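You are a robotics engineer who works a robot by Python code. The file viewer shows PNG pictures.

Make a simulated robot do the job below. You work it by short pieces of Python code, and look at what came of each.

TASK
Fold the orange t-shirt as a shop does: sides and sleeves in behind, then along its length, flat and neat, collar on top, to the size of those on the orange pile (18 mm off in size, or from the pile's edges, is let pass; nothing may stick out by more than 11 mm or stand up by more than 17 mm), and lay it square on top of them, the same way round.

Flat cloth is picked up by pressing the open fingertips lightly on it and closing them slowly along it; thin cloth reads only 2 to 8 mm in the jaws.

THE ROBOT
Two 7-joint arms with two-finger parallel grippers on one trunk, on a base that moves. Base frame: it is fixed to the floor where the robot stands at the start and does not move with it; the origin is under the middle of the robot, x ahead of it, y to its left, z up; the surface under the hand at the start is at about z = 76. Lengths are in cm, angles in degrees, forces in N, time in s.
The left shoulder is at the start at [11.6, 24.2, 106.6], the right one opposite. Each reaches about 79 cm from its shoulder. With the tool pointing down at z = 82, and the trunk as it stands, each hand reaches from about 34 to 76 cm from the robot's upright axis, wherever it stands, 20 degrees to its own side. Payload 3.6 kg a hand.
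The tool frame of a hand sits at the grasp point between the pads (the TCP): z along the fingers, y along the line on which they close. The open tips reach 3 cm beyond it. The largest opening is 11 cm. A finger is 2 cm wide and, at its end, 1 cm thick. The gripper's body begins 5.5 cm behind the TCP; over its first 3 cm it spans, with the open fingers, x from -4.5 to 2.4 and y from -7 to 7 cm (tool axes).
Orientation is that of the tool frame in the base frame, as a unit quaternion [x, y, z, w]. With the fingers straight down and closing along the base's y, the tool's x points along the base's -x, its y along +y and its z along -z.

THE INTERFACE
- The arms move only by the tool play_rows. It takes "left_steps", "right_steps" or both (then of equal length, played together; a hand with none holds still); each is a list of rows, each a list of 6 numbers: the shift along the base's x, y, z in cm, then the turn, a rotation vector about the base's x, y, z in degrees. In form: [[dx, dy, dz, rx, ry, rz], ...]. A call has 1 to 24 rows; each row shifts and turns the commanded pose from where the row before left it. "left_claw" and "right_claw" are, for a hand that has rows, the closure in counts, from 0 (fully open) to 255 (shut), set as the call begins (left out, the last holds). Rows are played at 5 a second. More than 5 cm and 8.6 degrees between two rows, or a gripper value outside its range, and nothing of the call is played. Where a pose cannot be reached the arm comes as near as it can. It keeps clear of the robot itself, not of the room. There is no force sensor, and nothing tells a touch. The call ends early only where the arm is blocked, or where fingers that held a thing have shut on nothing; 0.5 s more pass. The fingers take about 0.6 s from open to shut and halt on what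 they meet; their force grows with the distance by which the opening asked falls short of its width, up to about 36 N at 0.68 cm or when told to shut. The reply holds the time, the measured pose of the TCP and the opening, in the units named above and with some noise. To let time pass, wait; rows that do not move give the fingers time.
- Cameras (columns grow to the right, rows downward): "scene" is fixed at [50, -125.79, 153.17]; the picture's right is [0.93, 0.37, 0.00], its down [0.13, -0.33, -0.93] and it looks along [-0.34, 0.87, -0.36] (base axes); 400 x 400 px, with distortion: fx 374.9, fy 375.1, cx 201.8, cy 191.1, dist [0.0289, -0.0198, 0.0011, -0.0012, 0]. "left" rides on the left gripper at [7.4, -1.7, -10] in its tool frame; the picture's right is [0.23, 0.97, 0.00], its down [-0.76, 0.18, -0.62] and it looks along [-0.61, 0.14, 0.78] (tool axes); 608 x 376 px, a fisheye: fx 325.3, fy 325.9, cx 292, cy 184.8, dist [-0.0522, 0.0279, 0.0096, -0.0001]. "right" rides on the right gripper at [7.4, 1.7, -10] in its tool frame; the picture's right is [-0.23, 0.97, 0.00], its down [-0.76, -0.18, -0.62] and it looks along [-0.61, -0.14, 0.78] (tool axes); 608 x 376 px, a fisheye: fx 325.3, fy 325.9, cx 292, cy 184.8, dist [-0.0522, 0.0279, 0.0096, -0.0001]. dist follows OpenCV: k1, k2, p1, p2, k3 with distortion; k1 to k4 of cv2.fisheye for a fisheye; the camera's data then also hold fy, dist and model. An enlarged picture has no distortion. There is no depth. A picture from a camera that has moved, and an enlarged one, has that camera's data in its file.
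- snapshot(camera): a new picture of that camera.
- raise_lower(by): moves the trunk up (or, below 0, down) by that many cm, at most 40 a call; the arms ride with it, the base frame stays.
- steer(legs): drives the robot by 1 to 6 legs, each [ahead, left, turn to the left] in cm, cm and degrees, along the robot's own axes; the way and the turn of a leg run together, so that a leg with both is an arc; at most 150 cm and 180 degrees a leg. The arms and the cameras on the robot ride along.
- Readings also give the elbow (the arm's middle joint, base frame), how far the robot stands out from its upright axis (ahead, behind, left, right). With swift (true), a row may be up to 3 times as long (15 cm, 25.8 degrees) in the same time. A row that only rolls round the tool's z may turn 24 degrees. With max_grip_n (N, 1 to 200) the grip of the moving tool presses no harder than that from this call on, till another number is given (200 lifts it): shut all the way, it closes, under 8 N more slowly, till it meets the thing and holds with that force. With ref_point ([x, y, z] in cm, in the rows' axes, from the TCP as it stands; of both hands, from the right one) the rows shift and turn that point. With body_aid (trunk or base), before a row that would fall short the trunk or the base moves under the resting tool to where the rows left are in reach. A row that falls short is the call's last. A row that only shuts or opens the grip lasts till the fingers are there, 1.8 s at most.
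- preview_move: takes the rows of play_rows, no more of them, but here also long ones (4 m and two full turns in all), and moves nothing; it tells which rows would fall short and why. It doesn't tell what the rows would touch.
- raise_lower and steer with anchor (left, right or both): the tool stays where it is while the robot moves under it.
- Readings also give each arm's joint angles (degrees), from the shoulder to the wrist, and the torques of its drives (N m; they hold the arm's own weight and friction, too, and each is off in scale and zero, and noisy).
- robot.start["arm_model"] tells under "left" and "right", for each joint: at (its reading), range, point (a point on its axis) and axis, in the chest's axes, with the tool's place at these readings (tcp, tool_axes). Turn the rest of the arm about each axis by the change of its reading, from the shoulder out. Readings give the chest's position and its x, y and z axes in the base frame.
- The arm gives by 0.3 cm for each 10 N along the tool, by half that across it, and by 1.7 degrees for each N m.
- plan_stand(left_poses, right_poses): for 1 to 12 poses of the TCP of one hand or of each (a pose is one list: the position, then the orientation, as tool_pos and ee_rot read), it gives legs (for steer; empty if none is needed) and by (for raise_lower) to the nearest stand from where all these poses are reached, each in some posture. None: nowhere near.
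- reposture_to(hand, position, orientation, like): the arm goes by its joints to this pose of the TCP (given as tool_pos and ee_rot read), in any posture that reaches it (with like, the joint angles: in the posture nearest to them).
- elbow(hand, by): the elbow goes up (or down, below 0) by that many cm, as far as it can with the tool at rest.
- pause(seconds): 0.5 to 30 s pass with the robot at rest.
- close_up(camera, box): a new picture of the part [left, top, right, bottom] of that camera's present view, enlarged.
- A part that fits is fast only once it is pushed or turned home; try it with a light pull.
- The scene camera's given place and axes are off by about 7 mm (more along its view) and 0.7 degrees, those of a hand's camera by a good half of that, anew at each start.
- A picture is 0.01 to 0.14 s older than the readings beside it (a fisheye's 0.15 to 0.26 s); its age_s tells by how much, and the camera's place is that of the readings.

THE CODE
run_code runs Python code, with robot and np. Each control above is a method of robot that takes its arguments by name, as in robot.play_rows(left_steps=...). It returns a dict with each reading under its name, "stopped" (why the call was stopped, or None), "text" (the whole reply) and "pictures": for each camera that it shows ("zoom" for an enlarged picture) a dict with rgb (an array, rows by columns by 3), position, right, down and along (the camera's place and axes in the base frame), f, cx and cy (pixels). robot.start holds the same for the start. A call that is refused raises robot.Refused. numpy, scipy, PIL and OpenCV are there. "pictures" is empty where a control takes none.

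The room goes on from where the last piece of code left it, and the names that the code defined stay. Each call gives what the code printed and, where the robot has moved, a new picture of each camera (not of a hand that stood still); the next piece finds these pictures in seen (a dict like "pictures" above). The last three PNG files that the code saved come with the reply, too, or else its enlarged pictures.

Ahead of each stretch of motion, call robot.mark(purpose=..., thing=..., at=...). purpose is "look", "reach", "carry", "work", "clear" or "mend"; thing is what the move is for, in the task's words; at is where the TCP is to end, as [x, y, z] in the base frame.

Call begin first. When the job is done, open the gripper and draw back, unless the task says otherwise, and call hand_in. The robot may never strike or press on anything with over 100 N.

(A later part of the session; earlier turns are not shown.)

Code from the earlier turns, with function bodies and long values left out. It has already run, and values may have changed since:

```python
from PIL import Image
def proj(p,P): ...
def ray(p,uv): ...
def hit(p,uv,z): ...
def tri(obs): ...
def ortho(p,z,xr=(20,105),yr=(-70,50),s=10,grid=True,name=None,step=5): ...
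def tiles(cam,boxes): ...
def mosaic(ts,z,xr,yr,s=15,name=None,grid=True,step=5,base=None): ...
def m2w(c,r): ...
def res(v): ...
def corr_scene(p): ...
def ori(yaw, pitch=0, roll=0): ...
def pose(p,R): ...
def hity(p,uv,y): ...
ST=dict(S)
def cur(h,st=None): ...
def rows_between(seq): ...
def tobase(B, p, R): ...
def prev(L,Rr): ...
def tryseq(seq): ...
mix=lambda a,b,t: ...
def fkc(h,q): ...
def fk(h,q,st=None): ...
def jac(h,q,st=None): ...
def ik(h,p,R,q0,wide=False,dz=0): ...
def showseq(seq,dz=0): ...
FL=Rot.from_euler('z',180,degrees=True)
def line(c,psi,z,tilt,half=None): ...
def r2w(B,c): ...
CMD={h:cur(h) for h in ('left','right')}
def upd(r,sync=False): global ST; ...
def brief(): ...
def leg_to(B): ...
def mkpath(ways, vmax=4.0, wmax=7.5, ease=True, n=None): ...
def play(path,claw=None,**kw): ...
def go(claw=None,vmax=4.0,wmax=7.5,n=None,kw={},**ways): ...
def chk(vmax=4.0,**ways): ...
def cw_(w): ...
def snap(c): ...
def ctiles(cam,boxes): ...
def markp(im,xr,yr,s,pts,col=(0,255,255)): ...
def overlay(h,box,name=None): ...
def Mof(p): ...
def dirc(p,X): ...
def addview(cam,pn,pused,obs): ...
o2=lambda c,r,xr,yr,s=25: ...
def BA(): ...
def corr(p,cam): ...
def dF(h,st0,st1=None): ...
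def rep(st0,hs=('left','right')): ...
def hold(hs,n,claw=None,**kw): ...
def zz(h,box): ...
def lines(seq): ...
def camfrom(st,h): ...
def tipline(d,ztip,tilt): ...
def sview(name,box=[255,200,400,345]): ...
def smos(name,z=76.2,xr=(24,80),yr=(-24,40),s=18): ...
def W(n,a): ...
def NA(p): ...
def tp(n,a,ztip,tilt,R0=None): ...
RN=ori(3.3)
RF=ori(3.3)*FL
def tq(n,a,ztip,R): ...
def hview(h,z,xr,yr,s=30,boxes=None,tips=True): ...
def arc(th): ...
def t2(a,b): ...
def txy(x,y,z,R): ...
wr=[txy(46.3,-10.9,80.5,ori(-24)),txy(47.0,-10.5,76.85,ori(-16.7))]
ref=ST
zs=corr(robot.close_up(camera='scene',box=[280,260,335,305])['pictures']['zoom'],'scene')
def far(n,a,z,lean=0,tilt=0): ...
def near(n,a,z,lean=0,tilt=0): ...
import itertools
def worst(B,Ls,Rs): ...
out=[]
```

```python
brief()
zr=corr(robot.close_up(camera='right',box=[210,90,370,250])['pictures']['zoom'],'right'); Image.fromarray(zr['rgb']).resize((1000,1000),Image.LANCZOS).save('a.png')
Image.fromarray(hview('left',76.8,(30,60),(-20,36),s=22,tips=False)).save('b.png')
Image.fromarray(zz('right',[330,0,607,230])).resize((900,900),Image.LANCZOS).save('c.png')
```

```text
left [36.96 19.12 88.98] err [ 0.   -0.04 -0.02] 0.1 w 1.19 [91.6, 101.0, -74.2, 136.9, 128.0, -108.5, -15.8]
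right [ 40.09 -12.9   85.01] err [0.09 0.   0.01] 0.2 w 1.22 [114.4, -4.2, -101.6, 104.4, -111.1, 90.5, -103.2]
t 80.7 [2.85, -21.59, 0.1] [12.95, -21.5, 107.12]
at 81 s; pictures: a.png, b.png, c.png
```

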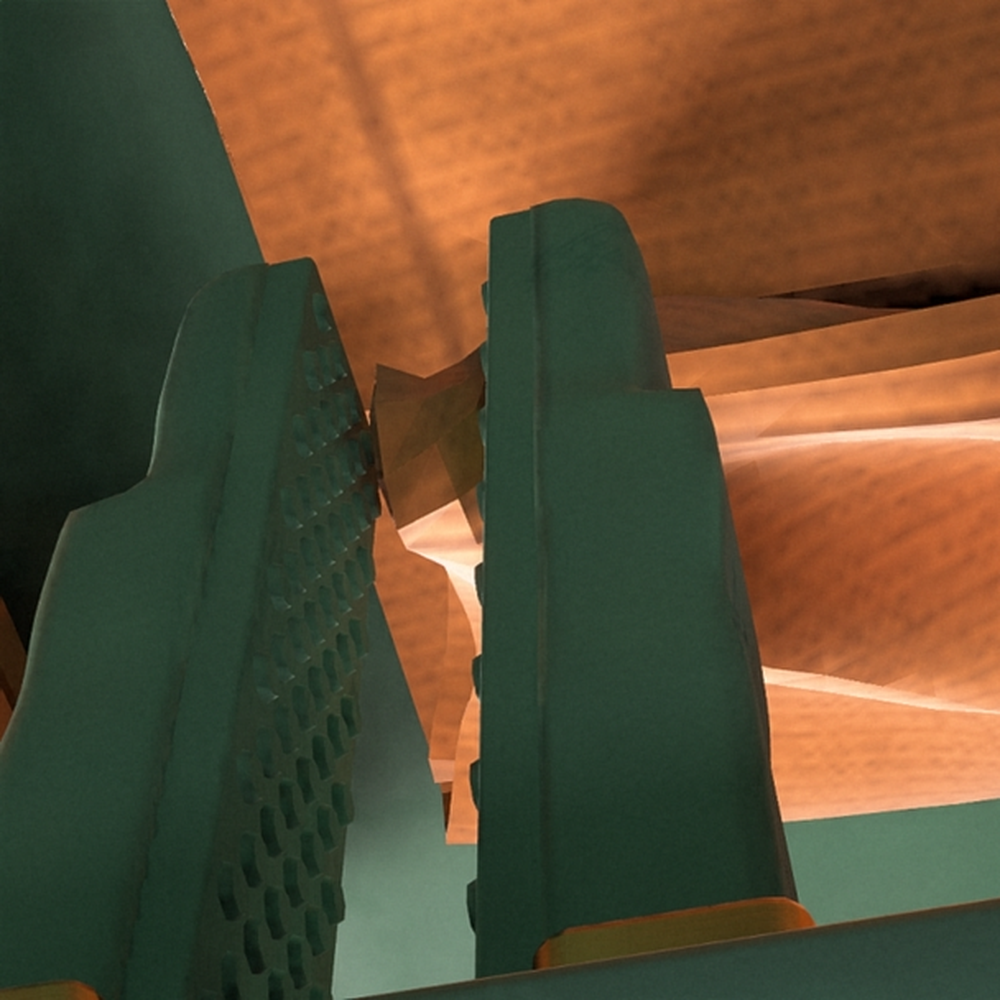

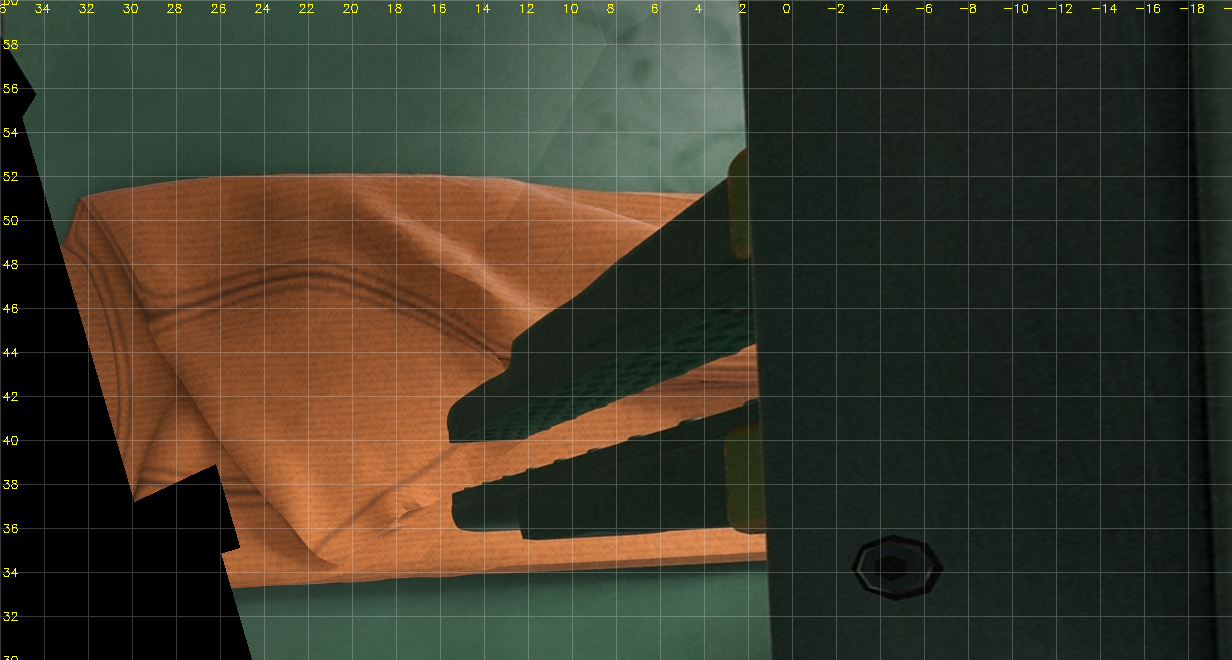

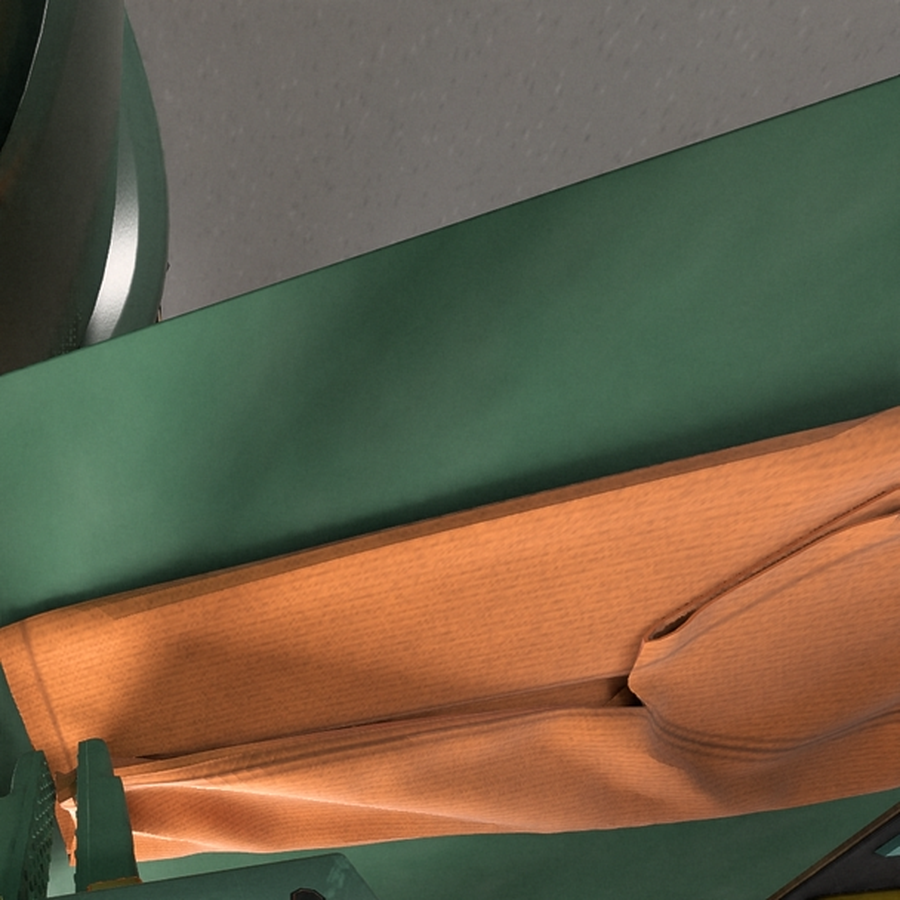

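```python
robot.mark(purpose='mend',thing='orange t-shirt side fold',at=[44.6,-12.7,81])
r=go(vmax=1.8,right=[txy(44.5,-12.4,83.6,RN),txy(50.0,-12.0,83.3,RN)]); brief()
Image.fromarray(hview('left',76.8,(30,60),(-20,36),s=22,tips=False)).save('a.png')
Image.fromarray(zz('scene',[275,240,355,310])).resize((900,900),Image.LANCZOS).save('b.png')
```

```text
left [36.97 19.11 89.  ] err [ 0.01 -0.05  0.  ] 0.3 w 1.19 [91.6, 101.1, -74.2, 136.9, 128.0, -108.5, -15.8]
right [ 50.04 -12.03  86.27] err [ 0.04 -0.03 -0.03] 0.4 w 1.22 [115.6, -5.3, -103.7, 83.2, -105.1, 91.7, -124.7]
t 82.8 [2.85, -21.59, 0.1] [12.95, -21.51, 107.12]
at 83 s; pictures: scene, right, a.png, b.png
```

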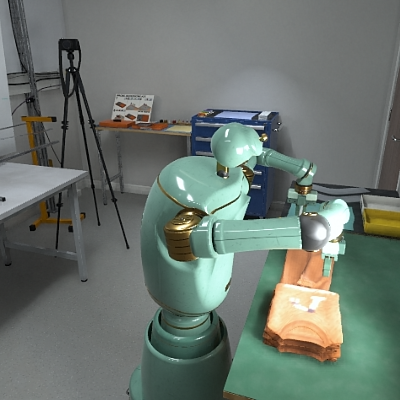

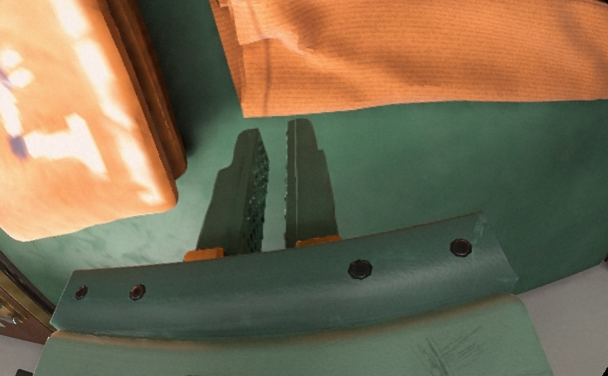

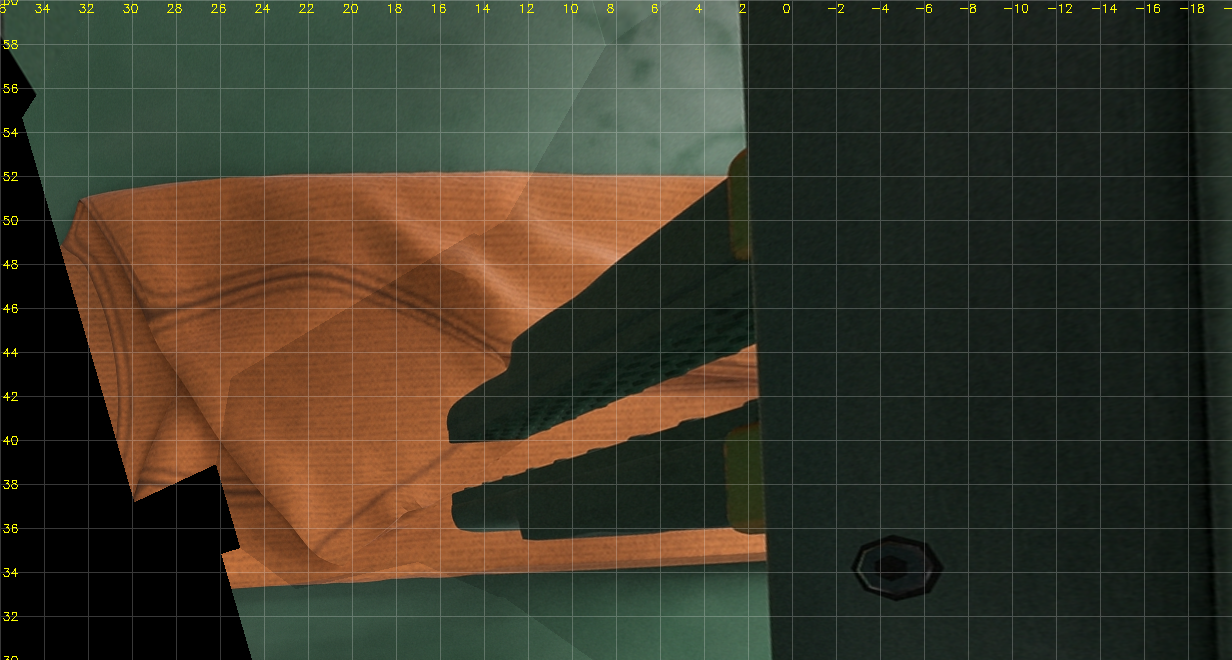

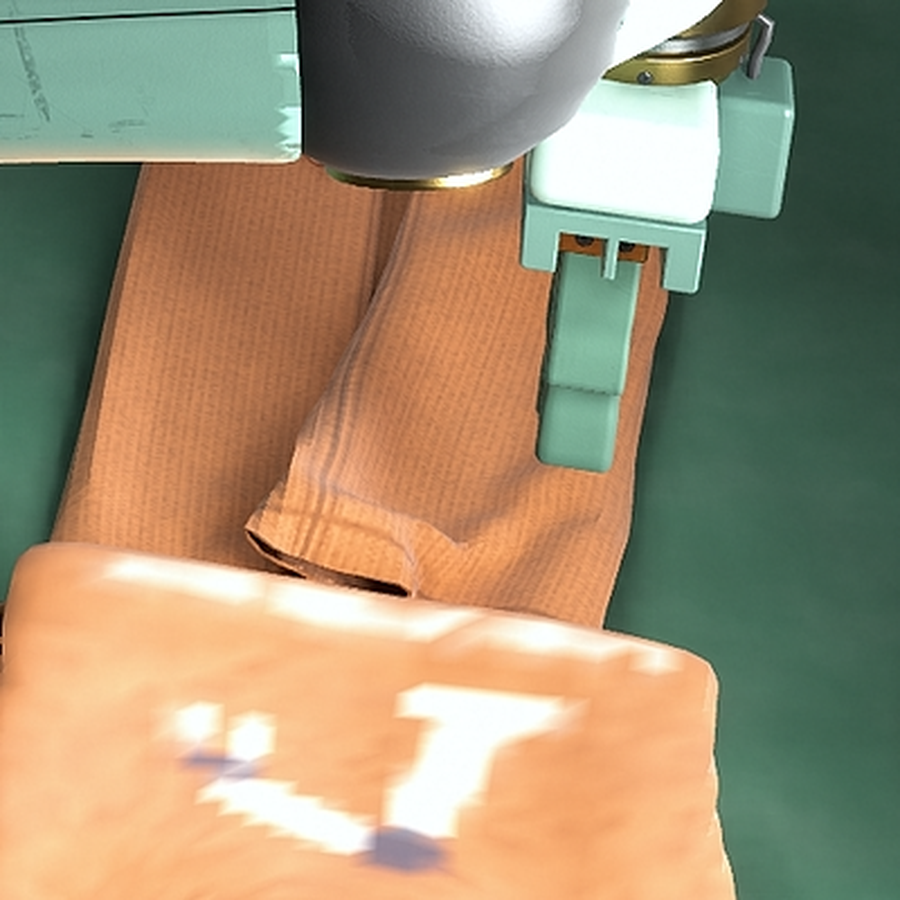

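```python
Image.fromarray(hview('right',76.8,(32,60),(-22,16),tips=True,boxes=[[150,0,350,160],[300,0,500,160],[430,0,607,160]])).save('a.png')
smos('b.png',z=76.8,xr=(28,60),yr=(-20,38),s=22)
```

```text
at 83 s; pictures: a.png, b.png
```

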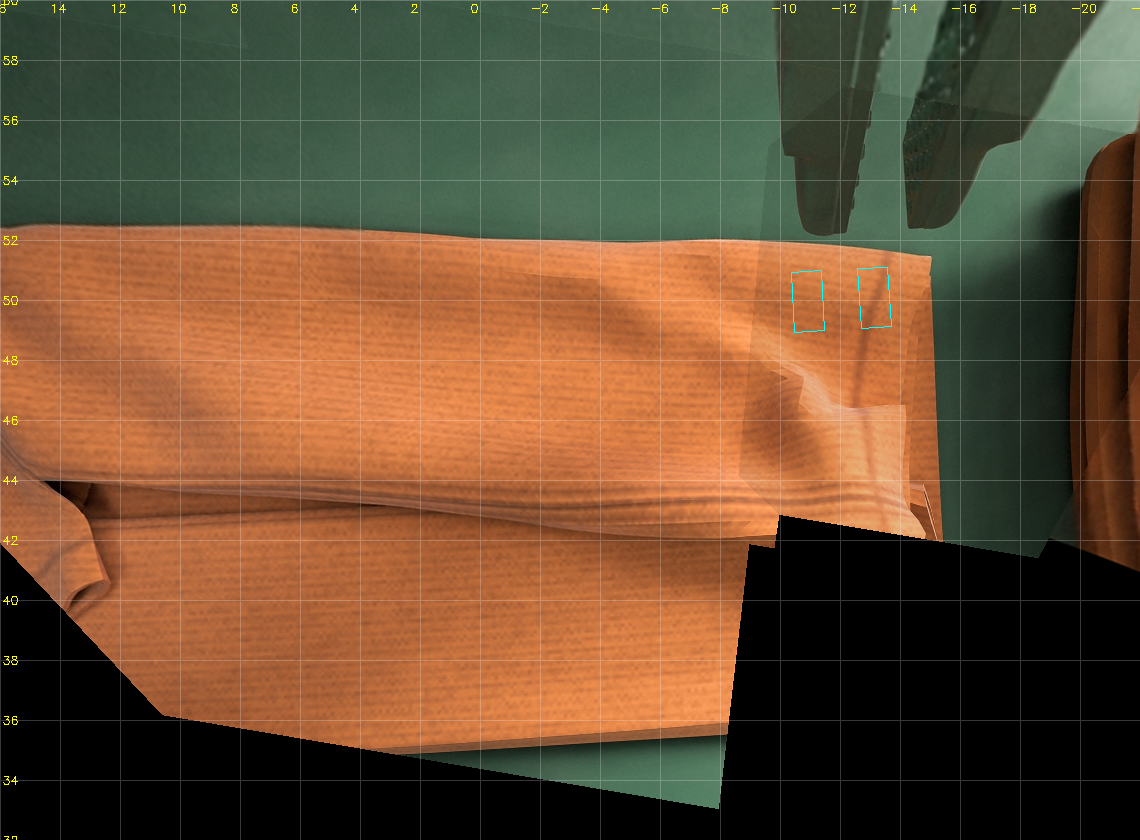

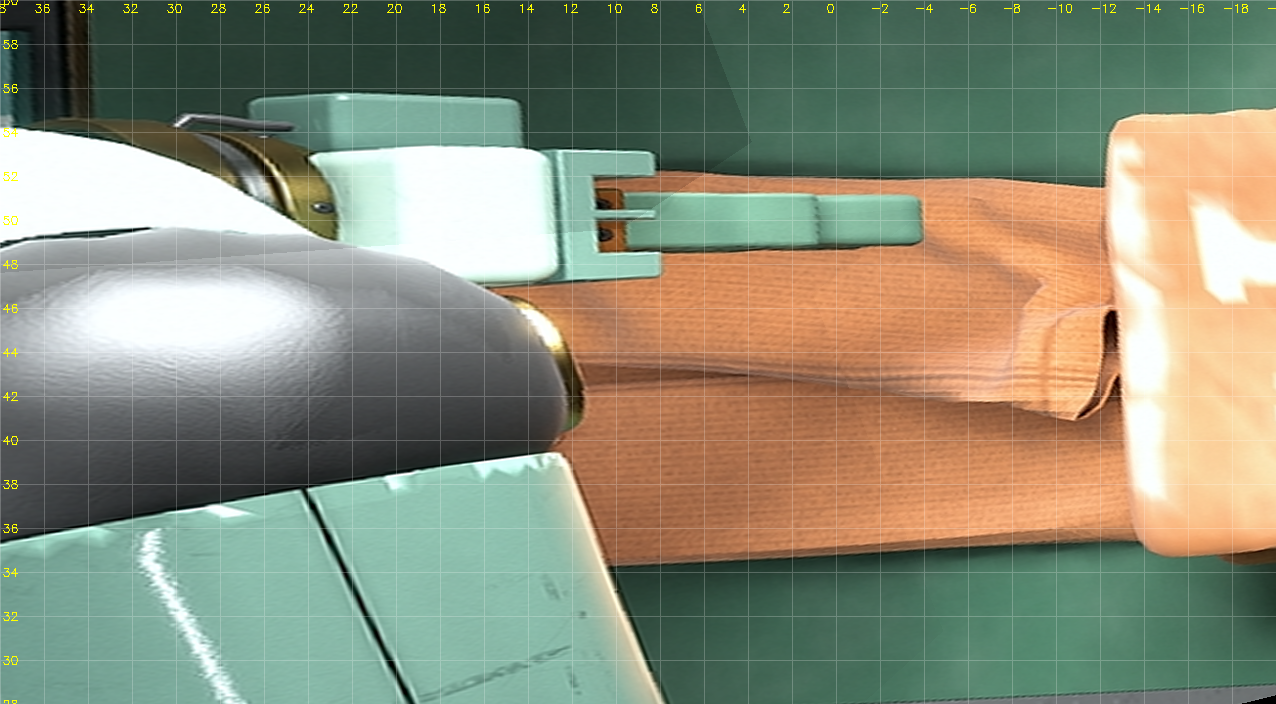

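```python
r=go(claw=dict(right=cw_(9)),vmax=2.2,right=[txy(48.7,-8.5,80.5,ori(-3)),txy(48.5,-7.6,76.85,ori(-5))]); ref=ST; brief()
r=go(vmax=1.0,wmax=4,right=[txy(53.1,-7.6,76.82,ori(3))]); rep(ref,['right'])
r=go(vmax=2.5,right=[txy(53.1,-7.6,79.5,ori(3)),txy(50,-5,83,ori(3))])
Image.fromarray(hview('right',76.8,(32,60),(-22,22),s=26,tips=True,boxes=[[100,0,300,160],[250,0,450,160],[400,0,607,160]])).save('a.png')
Image.fromarray(zz('scene',[275,240,355,310])).resize((900,900),Image.LANCZOS).save('b.png')
```

```text
left [36.95 19.1  89.02] err [-0.01 -0.06  0.02] 0.3 w 1.19 [91.6, 101.1, -74.2, 136.9, 128.0, -108.5, -15.8]
right [48.48 -7.58 79.81] err [-0.02  0.02 -0.04] 0.2 w 9.04 [107.6, -14.8, -107.4, 74.0, -108.7, 87.4, -113.0]
t 84.5 [2.85, -21.59, 0.1] [12.93, -21.51, 107.13]
right cmd z 79.82 err [ 0.03 -0.03 -0.01] rot [-0.1  0.3 -0.1] dF [-0.7 -1.9  0.7] w 9.04 [14.47, 0.0, 6.32, -2.12, -0.19, 0.2, -0.1]
at 88 s; pictures: scene, right, a.png, b.png
```

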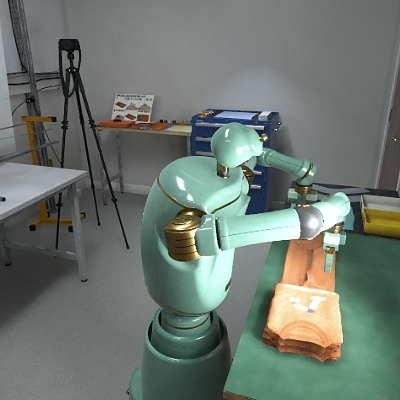

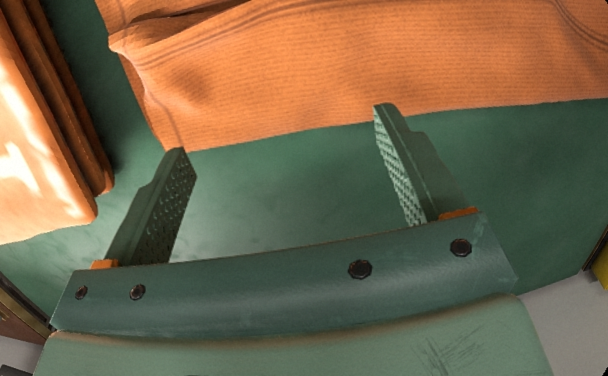

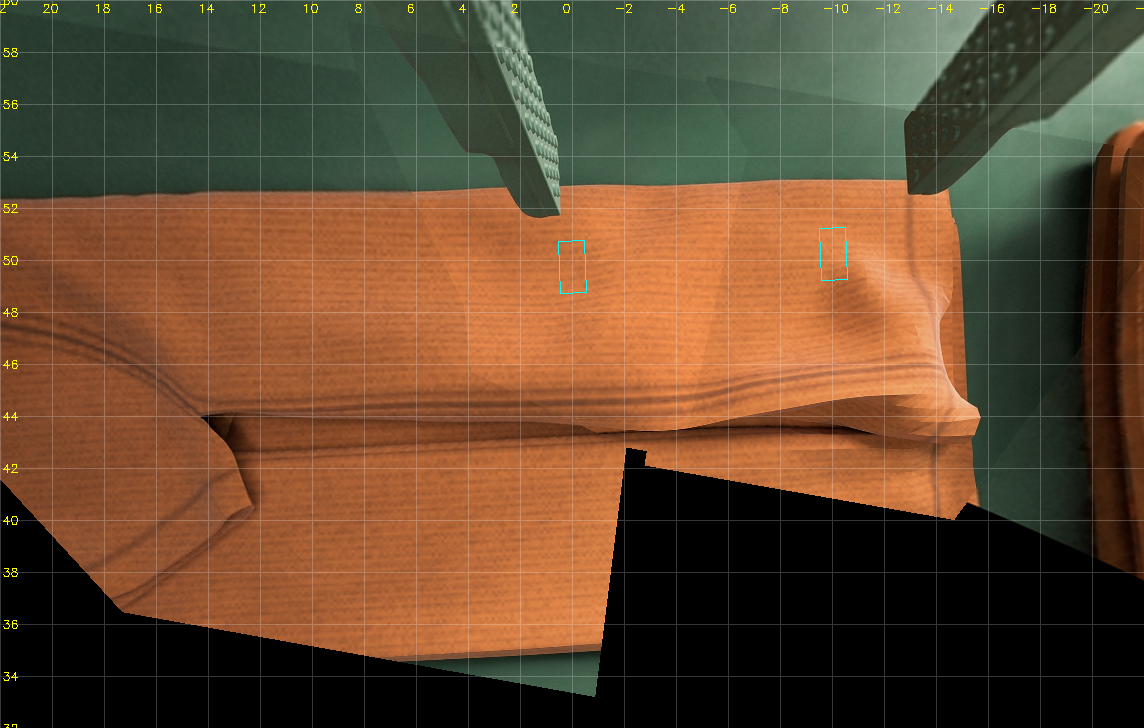

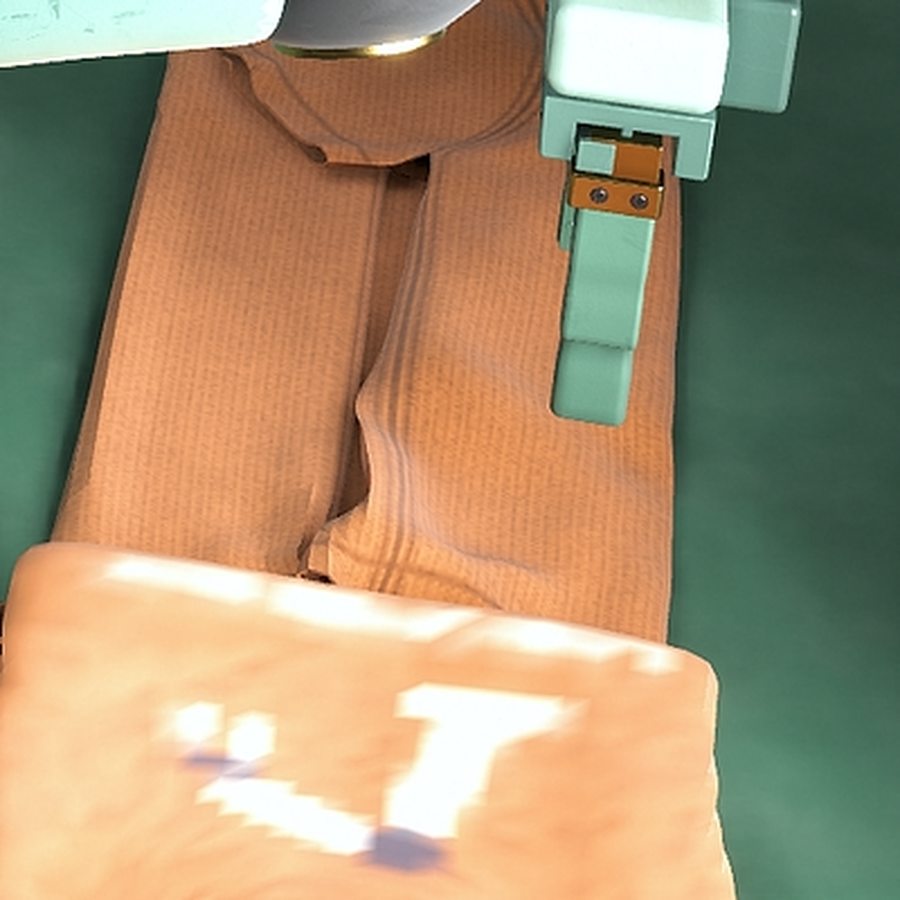

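```python
robot.mark(purpose='work',thing='orange t-shirt side fold',at=[52.4,20.5,79.9])
wl=[txy(48.2,20.4,81,RF),txy(48.6,20.5,76.87,RF)]; wr=[txy(49.6,-4.3,80,ori(2)),txy(49.6,-4.2,76.85,ori(1))]
chk(left=wl+[txy(52.4,20.6,76.85,RF)],right=wr+[txy(54.2,-4.2,76.8,ori(4))])
r=go(claw=dict(left=0,right=0),vmax=3,left=wl,right=wr); ref=ST; brief()
r=go(vmax=1.0,wmax=4,left=[txy(52.4,20.6,76.83,RF)],right=[txy(54.2,-4.2,76.8,ori(4))]); rep(ref)
r=go(vmax=3,left=[txy(52.4,20.6,79.5,RF),txy(52,16,86,RF)],right=[txy(54.2,-4.2,79.5,ori(4)),txy(45,-9,84,RN)])
Image.fromarray(np.hstack([hview('left',76.8,(30,60),(4,38),s=26,tips=False,boxes=[[0,0,220,200],[170,0,400,220],[350,0,580,220]]),hview('right',76.8,(30,60),(-22,4),s=26,tips=False,boxes=[[100,0,300,200],[250,0,450,200],[400,0,607,200]])])).save('a.png')
smos('b.png',z=76.8,xr=(28,60),yr=(-20,38),s=22)
```

```text
16 rows: right hand would fall short: row 16 (row 16: joint 2 at its end (1 is at the shoulder); short by 0.5 cm and 0.0 degrees; the last pose is in reach with the trunk moved by -5.0 cm; with body_aid the robot looks for a place from which the rows are in reach)
left [48.55 20.45 79.93] err [-0.05 -0.05  0.06] 0.1 w 11.02 [82.6, 79.7, -78.3, 111.0, 111.7, -97.4, -115.5]
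right [49.66 -4.22 79.82] err [ 0.06 -0.02 -0.03] 0.2 w 11.02 [106.3, -22.1, -107.6, 60.8, -106.8, 89.2, -125.8]
t 91.2 [2.85, -21.59, 0.1] [12.95, -21.5, 107.06]
left cmd z 79.83 err [ 0.   -0.11  0.04] rot [-0.1  0.1  0. ] dF [-3.6  0.4 -0.5] w 11.02 [9.23, 2.59, 5.87, -0.07, 0.05, -0.07, 0.05]
right cmd z 79.8 err [-0.43 -0.08  0.01] rot [ 0.1  0.1 -0.1] dF [ 2.  -4.2 -2.2] w 11.02 [14.73, -2.55, 5.25, 0.01, -0.14, 0.07, -0.02]
at 94 s; pictures: scene, right, left, a.png, b.png
```

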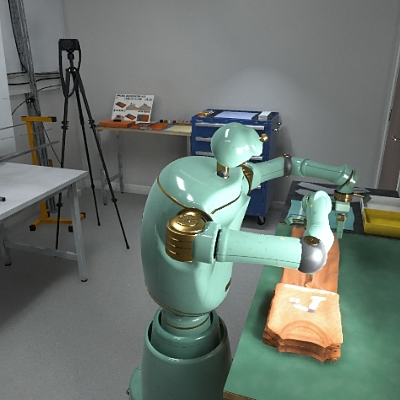

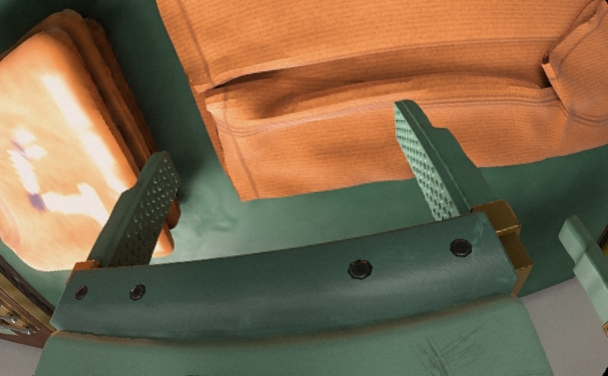

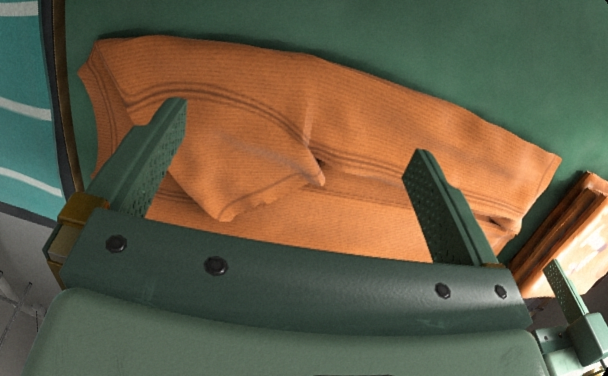

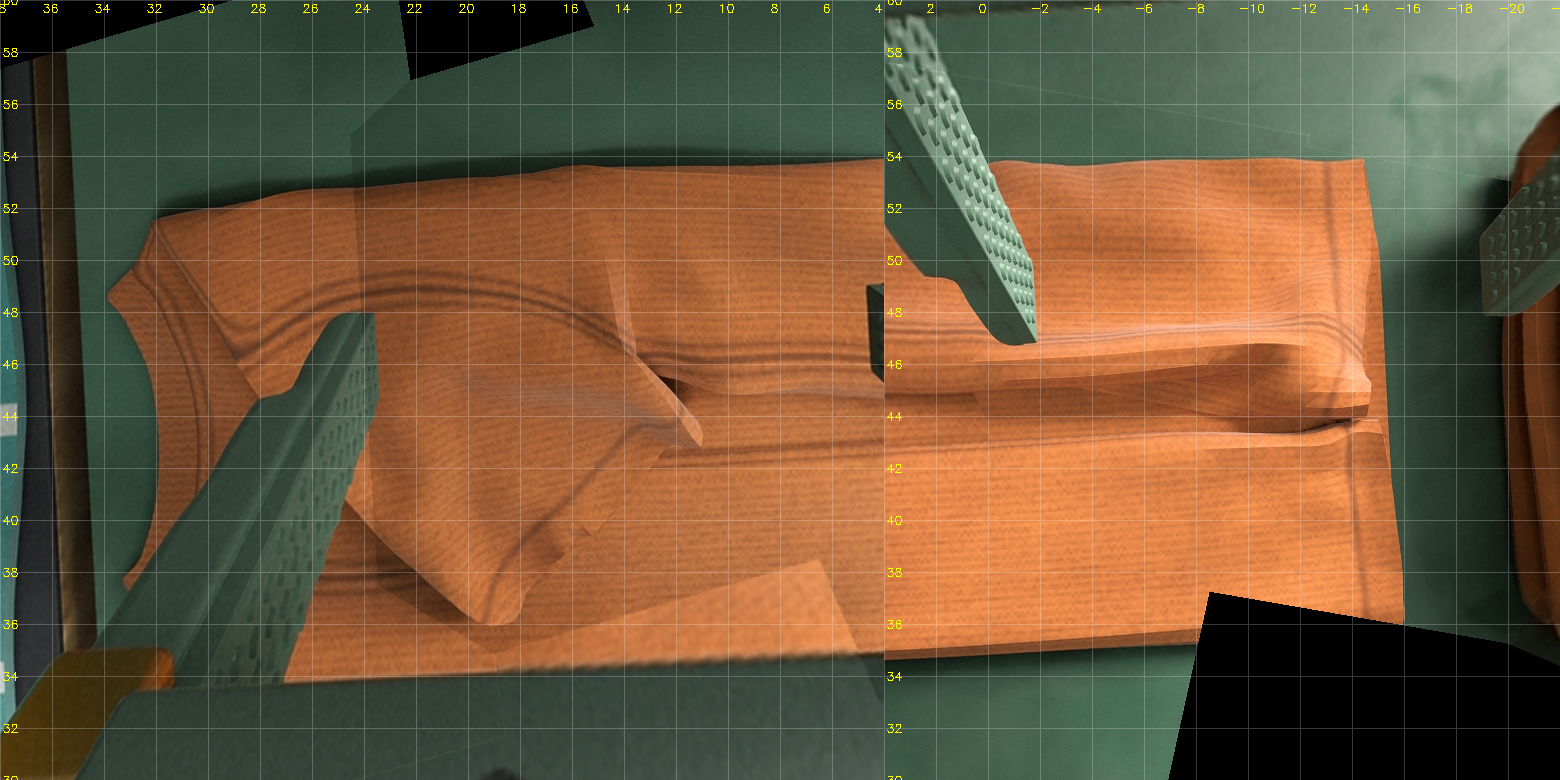

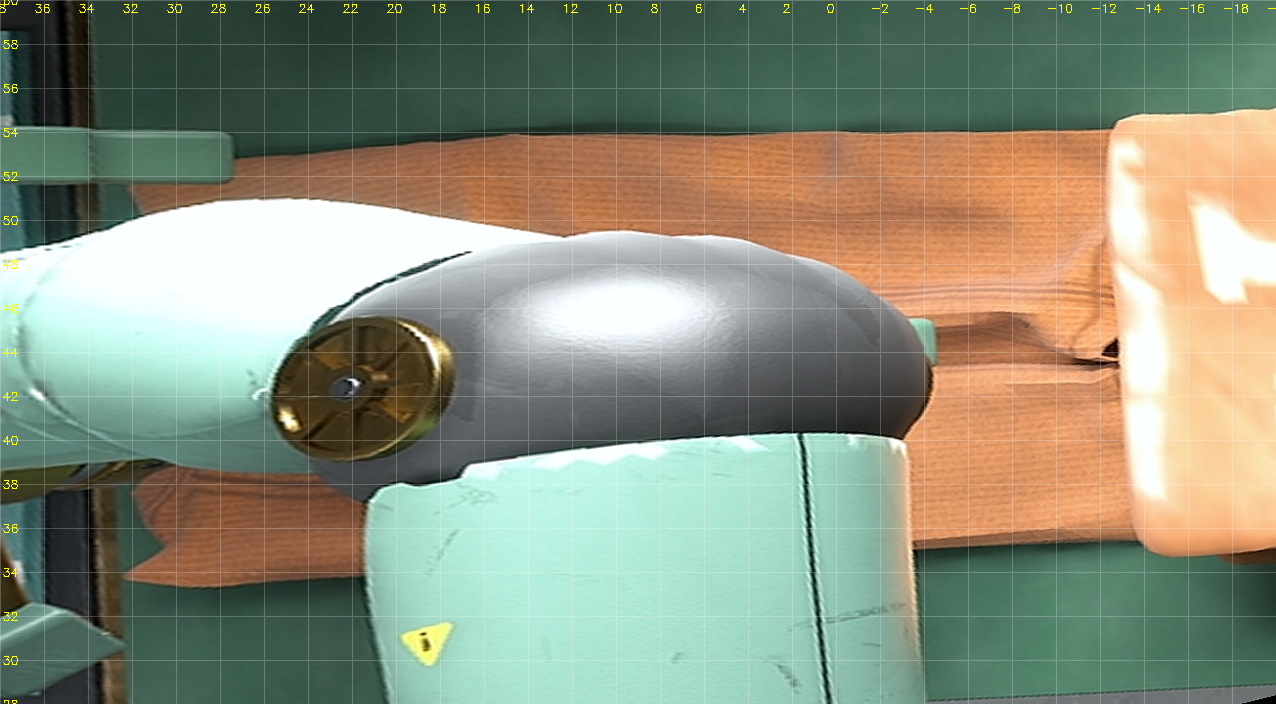

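```python
brief()
for h in CMD: CMD[h]=cur(h)
for B in [(2.85,-21.6,0.1),(3,-17,-5),(2,-18,-4),(1,-17,-7),(1,-21,0),(0,-23,0),(0,-16,-10),(-1,-25,2)]:
  for lean in (0,):
    L=[far(50.9,-14.3,82),far(50.9,-14.3,76.4),far(50.9,-28,92),far(50.9,-40.8,82,lean),far(50.9,-43,82,lean),far(50.9,-30,90),far(50.9,-2.5,76.4)]
    Rr=[near(37.2,-14.3,82),near(37.2,-14.3,76.4),near(37.2,-28,92),near(37.2,-40.8,82),near(37.2,-43,82),near(37.2,-30,90),near(37.2,-2.5,76.4)]
    t=prev([tobase(B,*x) for x in L],[tobase(B,*x) for x in Rr])['text']
    print(B,lean,' | '.join(s.split('; the last')[0].split('; no clear')[0].split('; another')[0] for s in t.split('\n')))
```

```text
left [52.   15.96 88.99] err [ 0.   -0.04 -0.01] 0.1 w 11.02 [98.1, 71.3, -78.2, 109.5, 128.5, -116.9, -99.6]
right [44.61 -9.08 87.03] err [-0.39 -0.08  0.03] 0.5 w 11.02 [100.0, -8.9, -85.6, 88.4, -134.9, 116.7, -125.2]
t 94.5 [2.85, -21.59, 0.1] [12.97, -21.48, 107.12]
(2.85, -21.6, 0.1) 0 left hand would fall short: row 5 (row 5: joint 2 at its end (1 is at the shoulder); short by 0.8 cm and 0.0 degrees | right hand would fall short: row 7 (row 7: joint 2 at its end (1 is at the shoulder); short by 1.6 cm and 0.0 degrees
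(3, -17, -5) 0 left hand would fall short: row 5 (row 5: joint 2 at its end (1 is at the shoulder); short by 1.5 cm and 0.0 degrees
(2, -18, -4) 0 left hand would fall short: row 5 (row 5: joint 2 at its end (1 is at the shoulder); short by 1.7 cm and 0.0 degrees | right hand would fall short: row 7 (row 7: joint 2 at its end (1 is at the shoulder); short by 0.4 cm and 0.0 degrees
(1, -17, -7) 0 left hand would fall short: row 5 (row 5: joint 2 at its end (1 is at the shoulder); short by 0.9 cm and 0.0 degrees | right hand would fall short: row 7 (row 7: joint 2 at its end (1 is at the shoulder); short by 1.4 cm and 0.0 degrees
(1, -21, 0) 0 left hand would fall short: row 5 (row 5: joint 2 at its end (1 is at the shoulder); short by 2.1 cm and 0.0 degrees | right hand would fall short: row 7 (row 7: joint 2 at its end (1 is at the shoulder); short by 0.9 cm and 0.0 degrees
(0, -23, 0) 0 left hand would fall short: row 5 (row 5: joint 2 at its end (1 is at the shoulder); short by 0.7 cm and 0.0 degrees | right hand would fall short: row 7 (row 7: joint 2 at its end (1 is at the shoulder); short by 3.0 cm and 0.0 degrees
(0, -16, -10) 0 right hand would fall short: row 7 (row 7: joint 2 at its end (1 is at the shoulder); short by 2.5 cm and 0.0 degrees
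(-1, -25, 2) 0 left hand would fall short: row 5 (row 5: joint 2 at its end (1 is at the shoulder); short by 0.8 cm and 0.0 degrees | right hand would fall short: row 7 (row 7: joint 2 at its end (1 is at the shoulder); short by 3.7 cm and 0.0 degrees
at 94 s; pictures: scene
```

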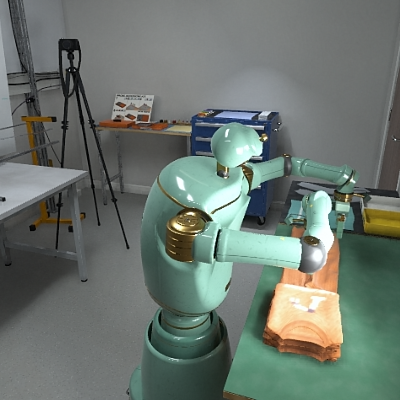

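```python
robot.mark(purpose='reach',thing='orange t-shirt hem',at=[51.6,-11.4,79.4])
nFh,nNh,aG=50.7,37.2,-14.2
w=dict(left=[far(52,2,85),far(nFh,aG+2,81.5),far(nFh,aG,79)],right=[near(38,-13.5,82.5),near(nNh,aG,80.5),near(nNh,aG,79)]); chk(**w)
r=go(claw=dict(left=cw_(4.6),right=cw_(4.6)),**w); brief()
Image.fromarray(np.hstack([hview('left',76.8,(32,58),(-24,-2)),hview('right',76.8,(32,58),(-24,-2))])).save('a.png')
```

```text
9 rows: every row is in reach
left [ 51.46 -11.32  82.01] err [ 0.03 -0.06  0.01] 0.4 w 5.51 [94.8, 30.9, -87.3, 108.9, 116.1, -110.1, -63.5]
right [ 37.9  -12.09  81.98] err [-0.06 -0.05 -0.02] 0.3 w 5.51 [92.5, -5.0, -90.4, 104.9, -140.7, 115.5, -112.3]
t 96.8 [2.85, -21.59, 0.1] [12.95, -21.5, 107.15]
at 97 s; pictures: scene, right, left, a.png
```

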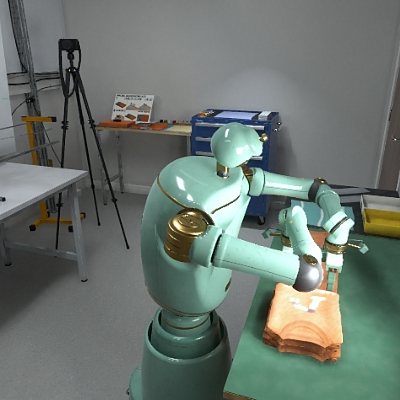

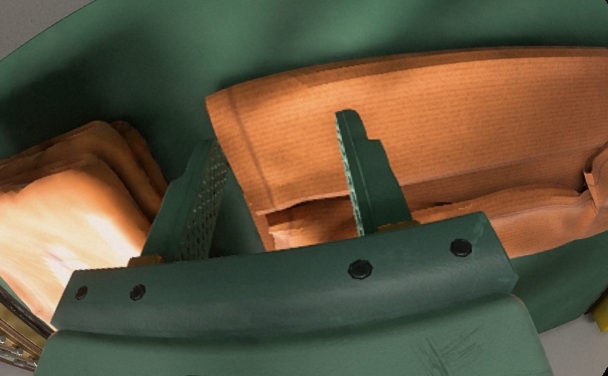

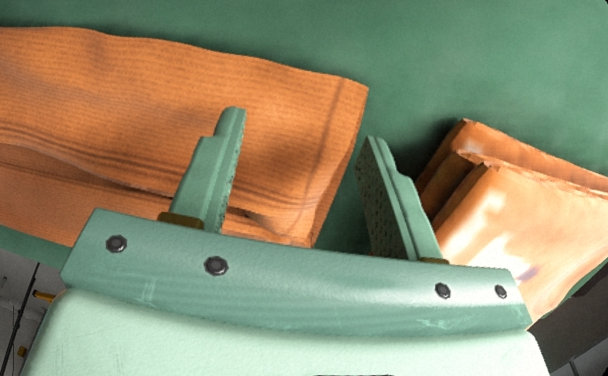

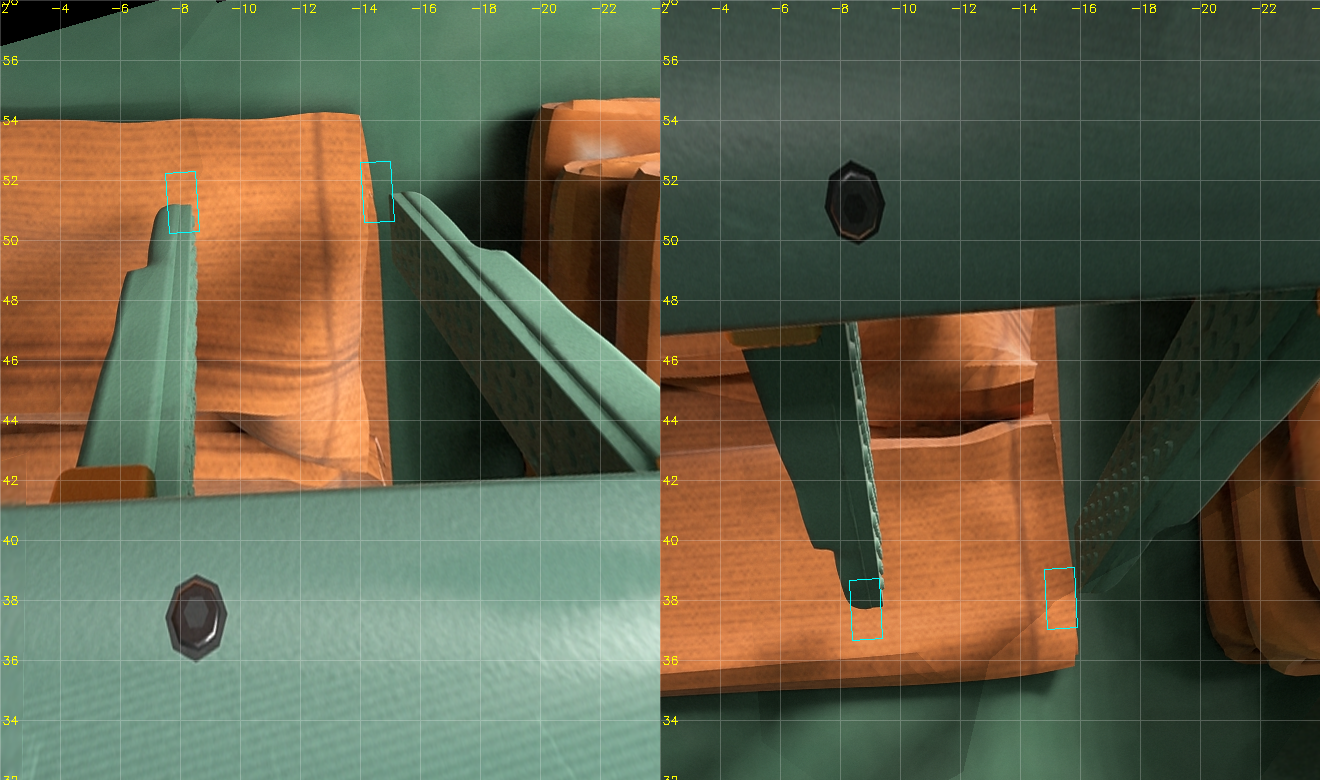

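```python
nFh,aGf,aGn=50.3,-13.8,-14.2
ref=ST
r=go(left=[far(nFh,aGf,76.3)],right=[near(nNh,aGn,76.3)],n=3); rep(ref)
```

```text
left cmd z 79.3 err [ 0.01 -0.04  0.18] rot [ 0.2 -0.2 -0.2] dF [ 4.3 -2.4  1.4] w 4.61 [10.79, 0.31, 5.06, 0.73, 0.19, -0.05, 0.06]
right cmd z 79.3 err [-0.06 -0.04  0.2 ] rot [-0.2  0.2  0. ] dF [-0.1 -2.8  6.5] w 4.61 [10.58, -1.57, 5.87, 0.09, -0.38, 0.0, -0.08]
at 98 s; pictures: scene, right, left
```

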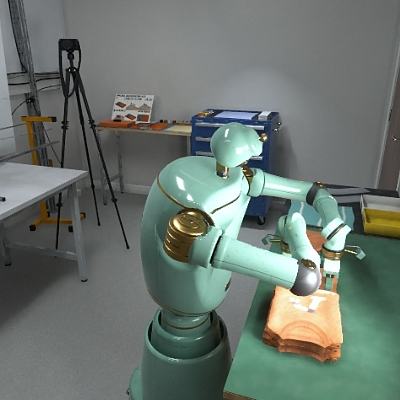

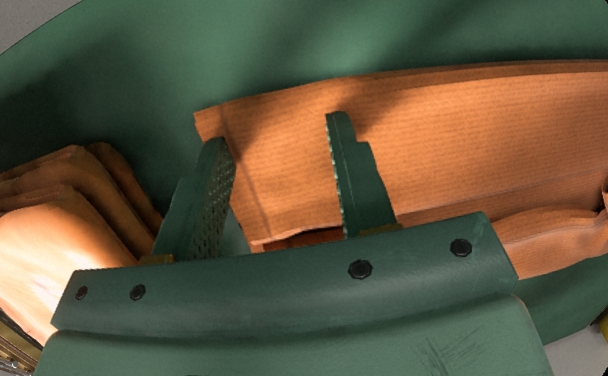

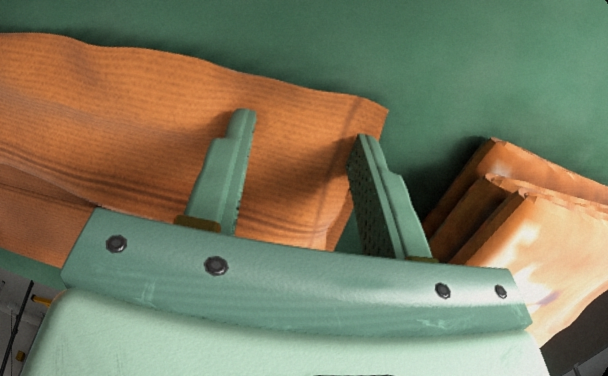

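```python
robot.mark(purpose='work',thing='orange t-shirt hem',at=[51,-10.9,79.4])
r=hold(['left','right'],10,dict(left=255,right=255),max_grip_n=7); rep(ref)
r=hold(['left','right'],1,dict(left=255,right=255),max_grip_n=15); rep(ref)
Image.fromarray(np.hstack([zz('left',[190,20,430,230]),zz('right',[160,20,400,230])])).save('a.png')
```

```text
left cmd z 79.3 err [ 0.05 -0.03  0.16] rot [ 0.2  0.4 -0.2] dF [ 2.  -0.5  3. ] w 0.79 [10.91, -0.17, 5.2, 0.21, -0.03, 0.07, 0.02]
right cmd z 79.3 err [-0.09 -0.04  0.21] rot [ 0.   0.  -0.1] dF [ 0.5 -2.4  7.5] w 1.04 [10.21, -1.48, 5.42, 0.22, -0.28, 0.04, -0.06]
left cmd z 79.3 err [ 0.02 -0.04  0.16] rot [ 0.2  0.2 -0.2] dF [ 2.5 -1.1  2.9] w 0.61 [10.66, 0.16, 5.23, 0.19, 0.12, 0.22, 0.07]
right cmd z 79.3 err [-0.07  0.04  0.21] rot [ 0.1 -0.2 -0.1] dF [ 0.3 -3.   7.7] w 0.65 [10.4, -1.77, 5.32, 0.03, -0.22, 0.0, -0.11]
at 104 s; pictures: scene, right, left, a.png
```

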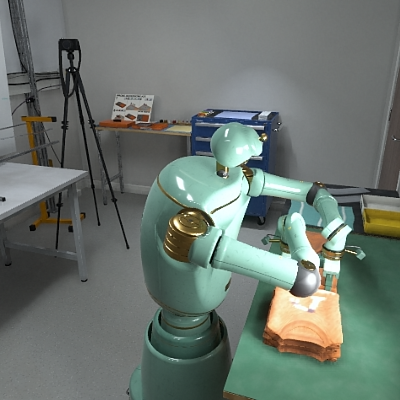

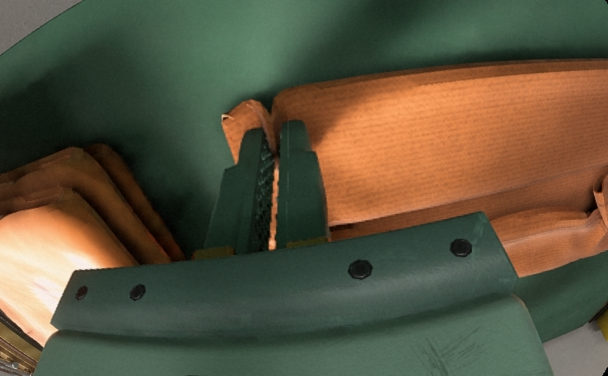

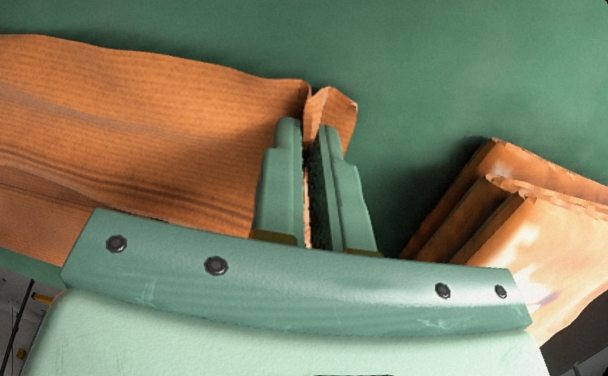

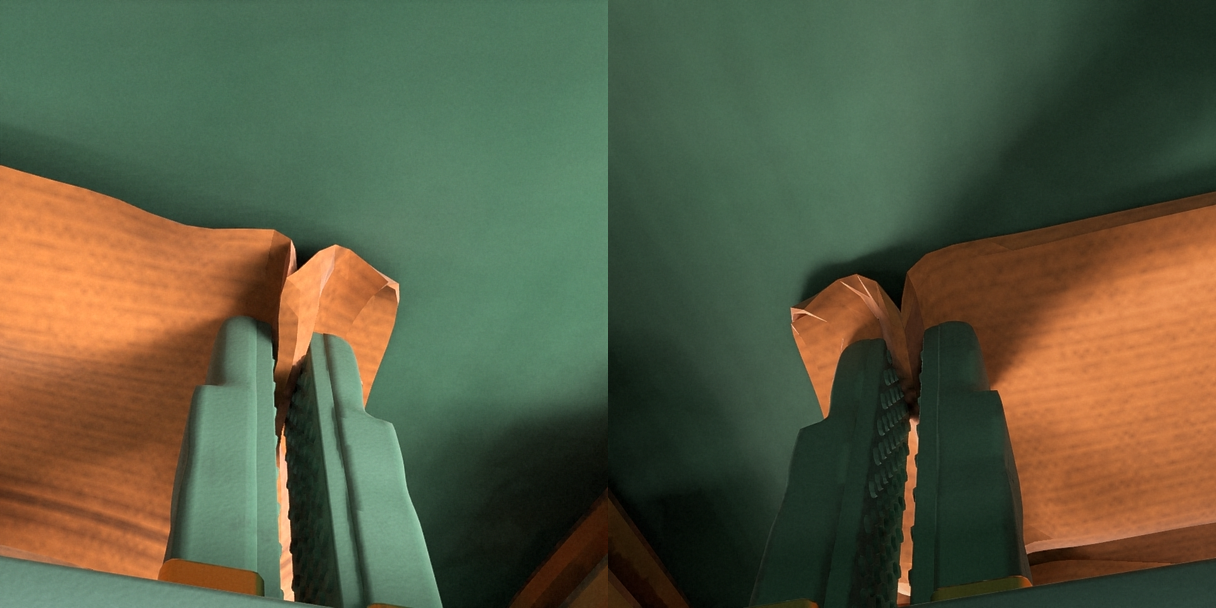

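```python
robot.mark(purpose='carry',thing='orange t-shirt hem half',at=[52.5,-36.4,85])
seq=[(-14.5,80),(-19,87),(-27,90.5),(-34,88.5),(-38.5,84)]
w=dict(left=[far(nFh+.1,a+0.1,z) for a,z in seq],right=[near(nNh-.1,a,z) for a,z in seq]); chk(**w)
r=go(vmax=2.6,**w); brief(); sview('b.png',[255,230,375,370])
```

```text
10 rows: every row is in reach
left [ 52.57 -35.41  87.07] err [0.04 0.03 0.07] 0.3 w 0.61 [103.8, -13.9, -88.7, 65.5, 123.7, -110.9, -61.5]
right [ 39.19 -36.4   86.98] err [-0.06 -0.1  -0.02] 0.2 w 0.65 [96.4, 43.6, -82.2, 140.0, -133.2, 118.5, -127.6]
t 107.7 [2.85, -21.59, 0.1] [12.94, -21.54, 107.21]
at 108 s; pictures: scene, right, left, b.png
```

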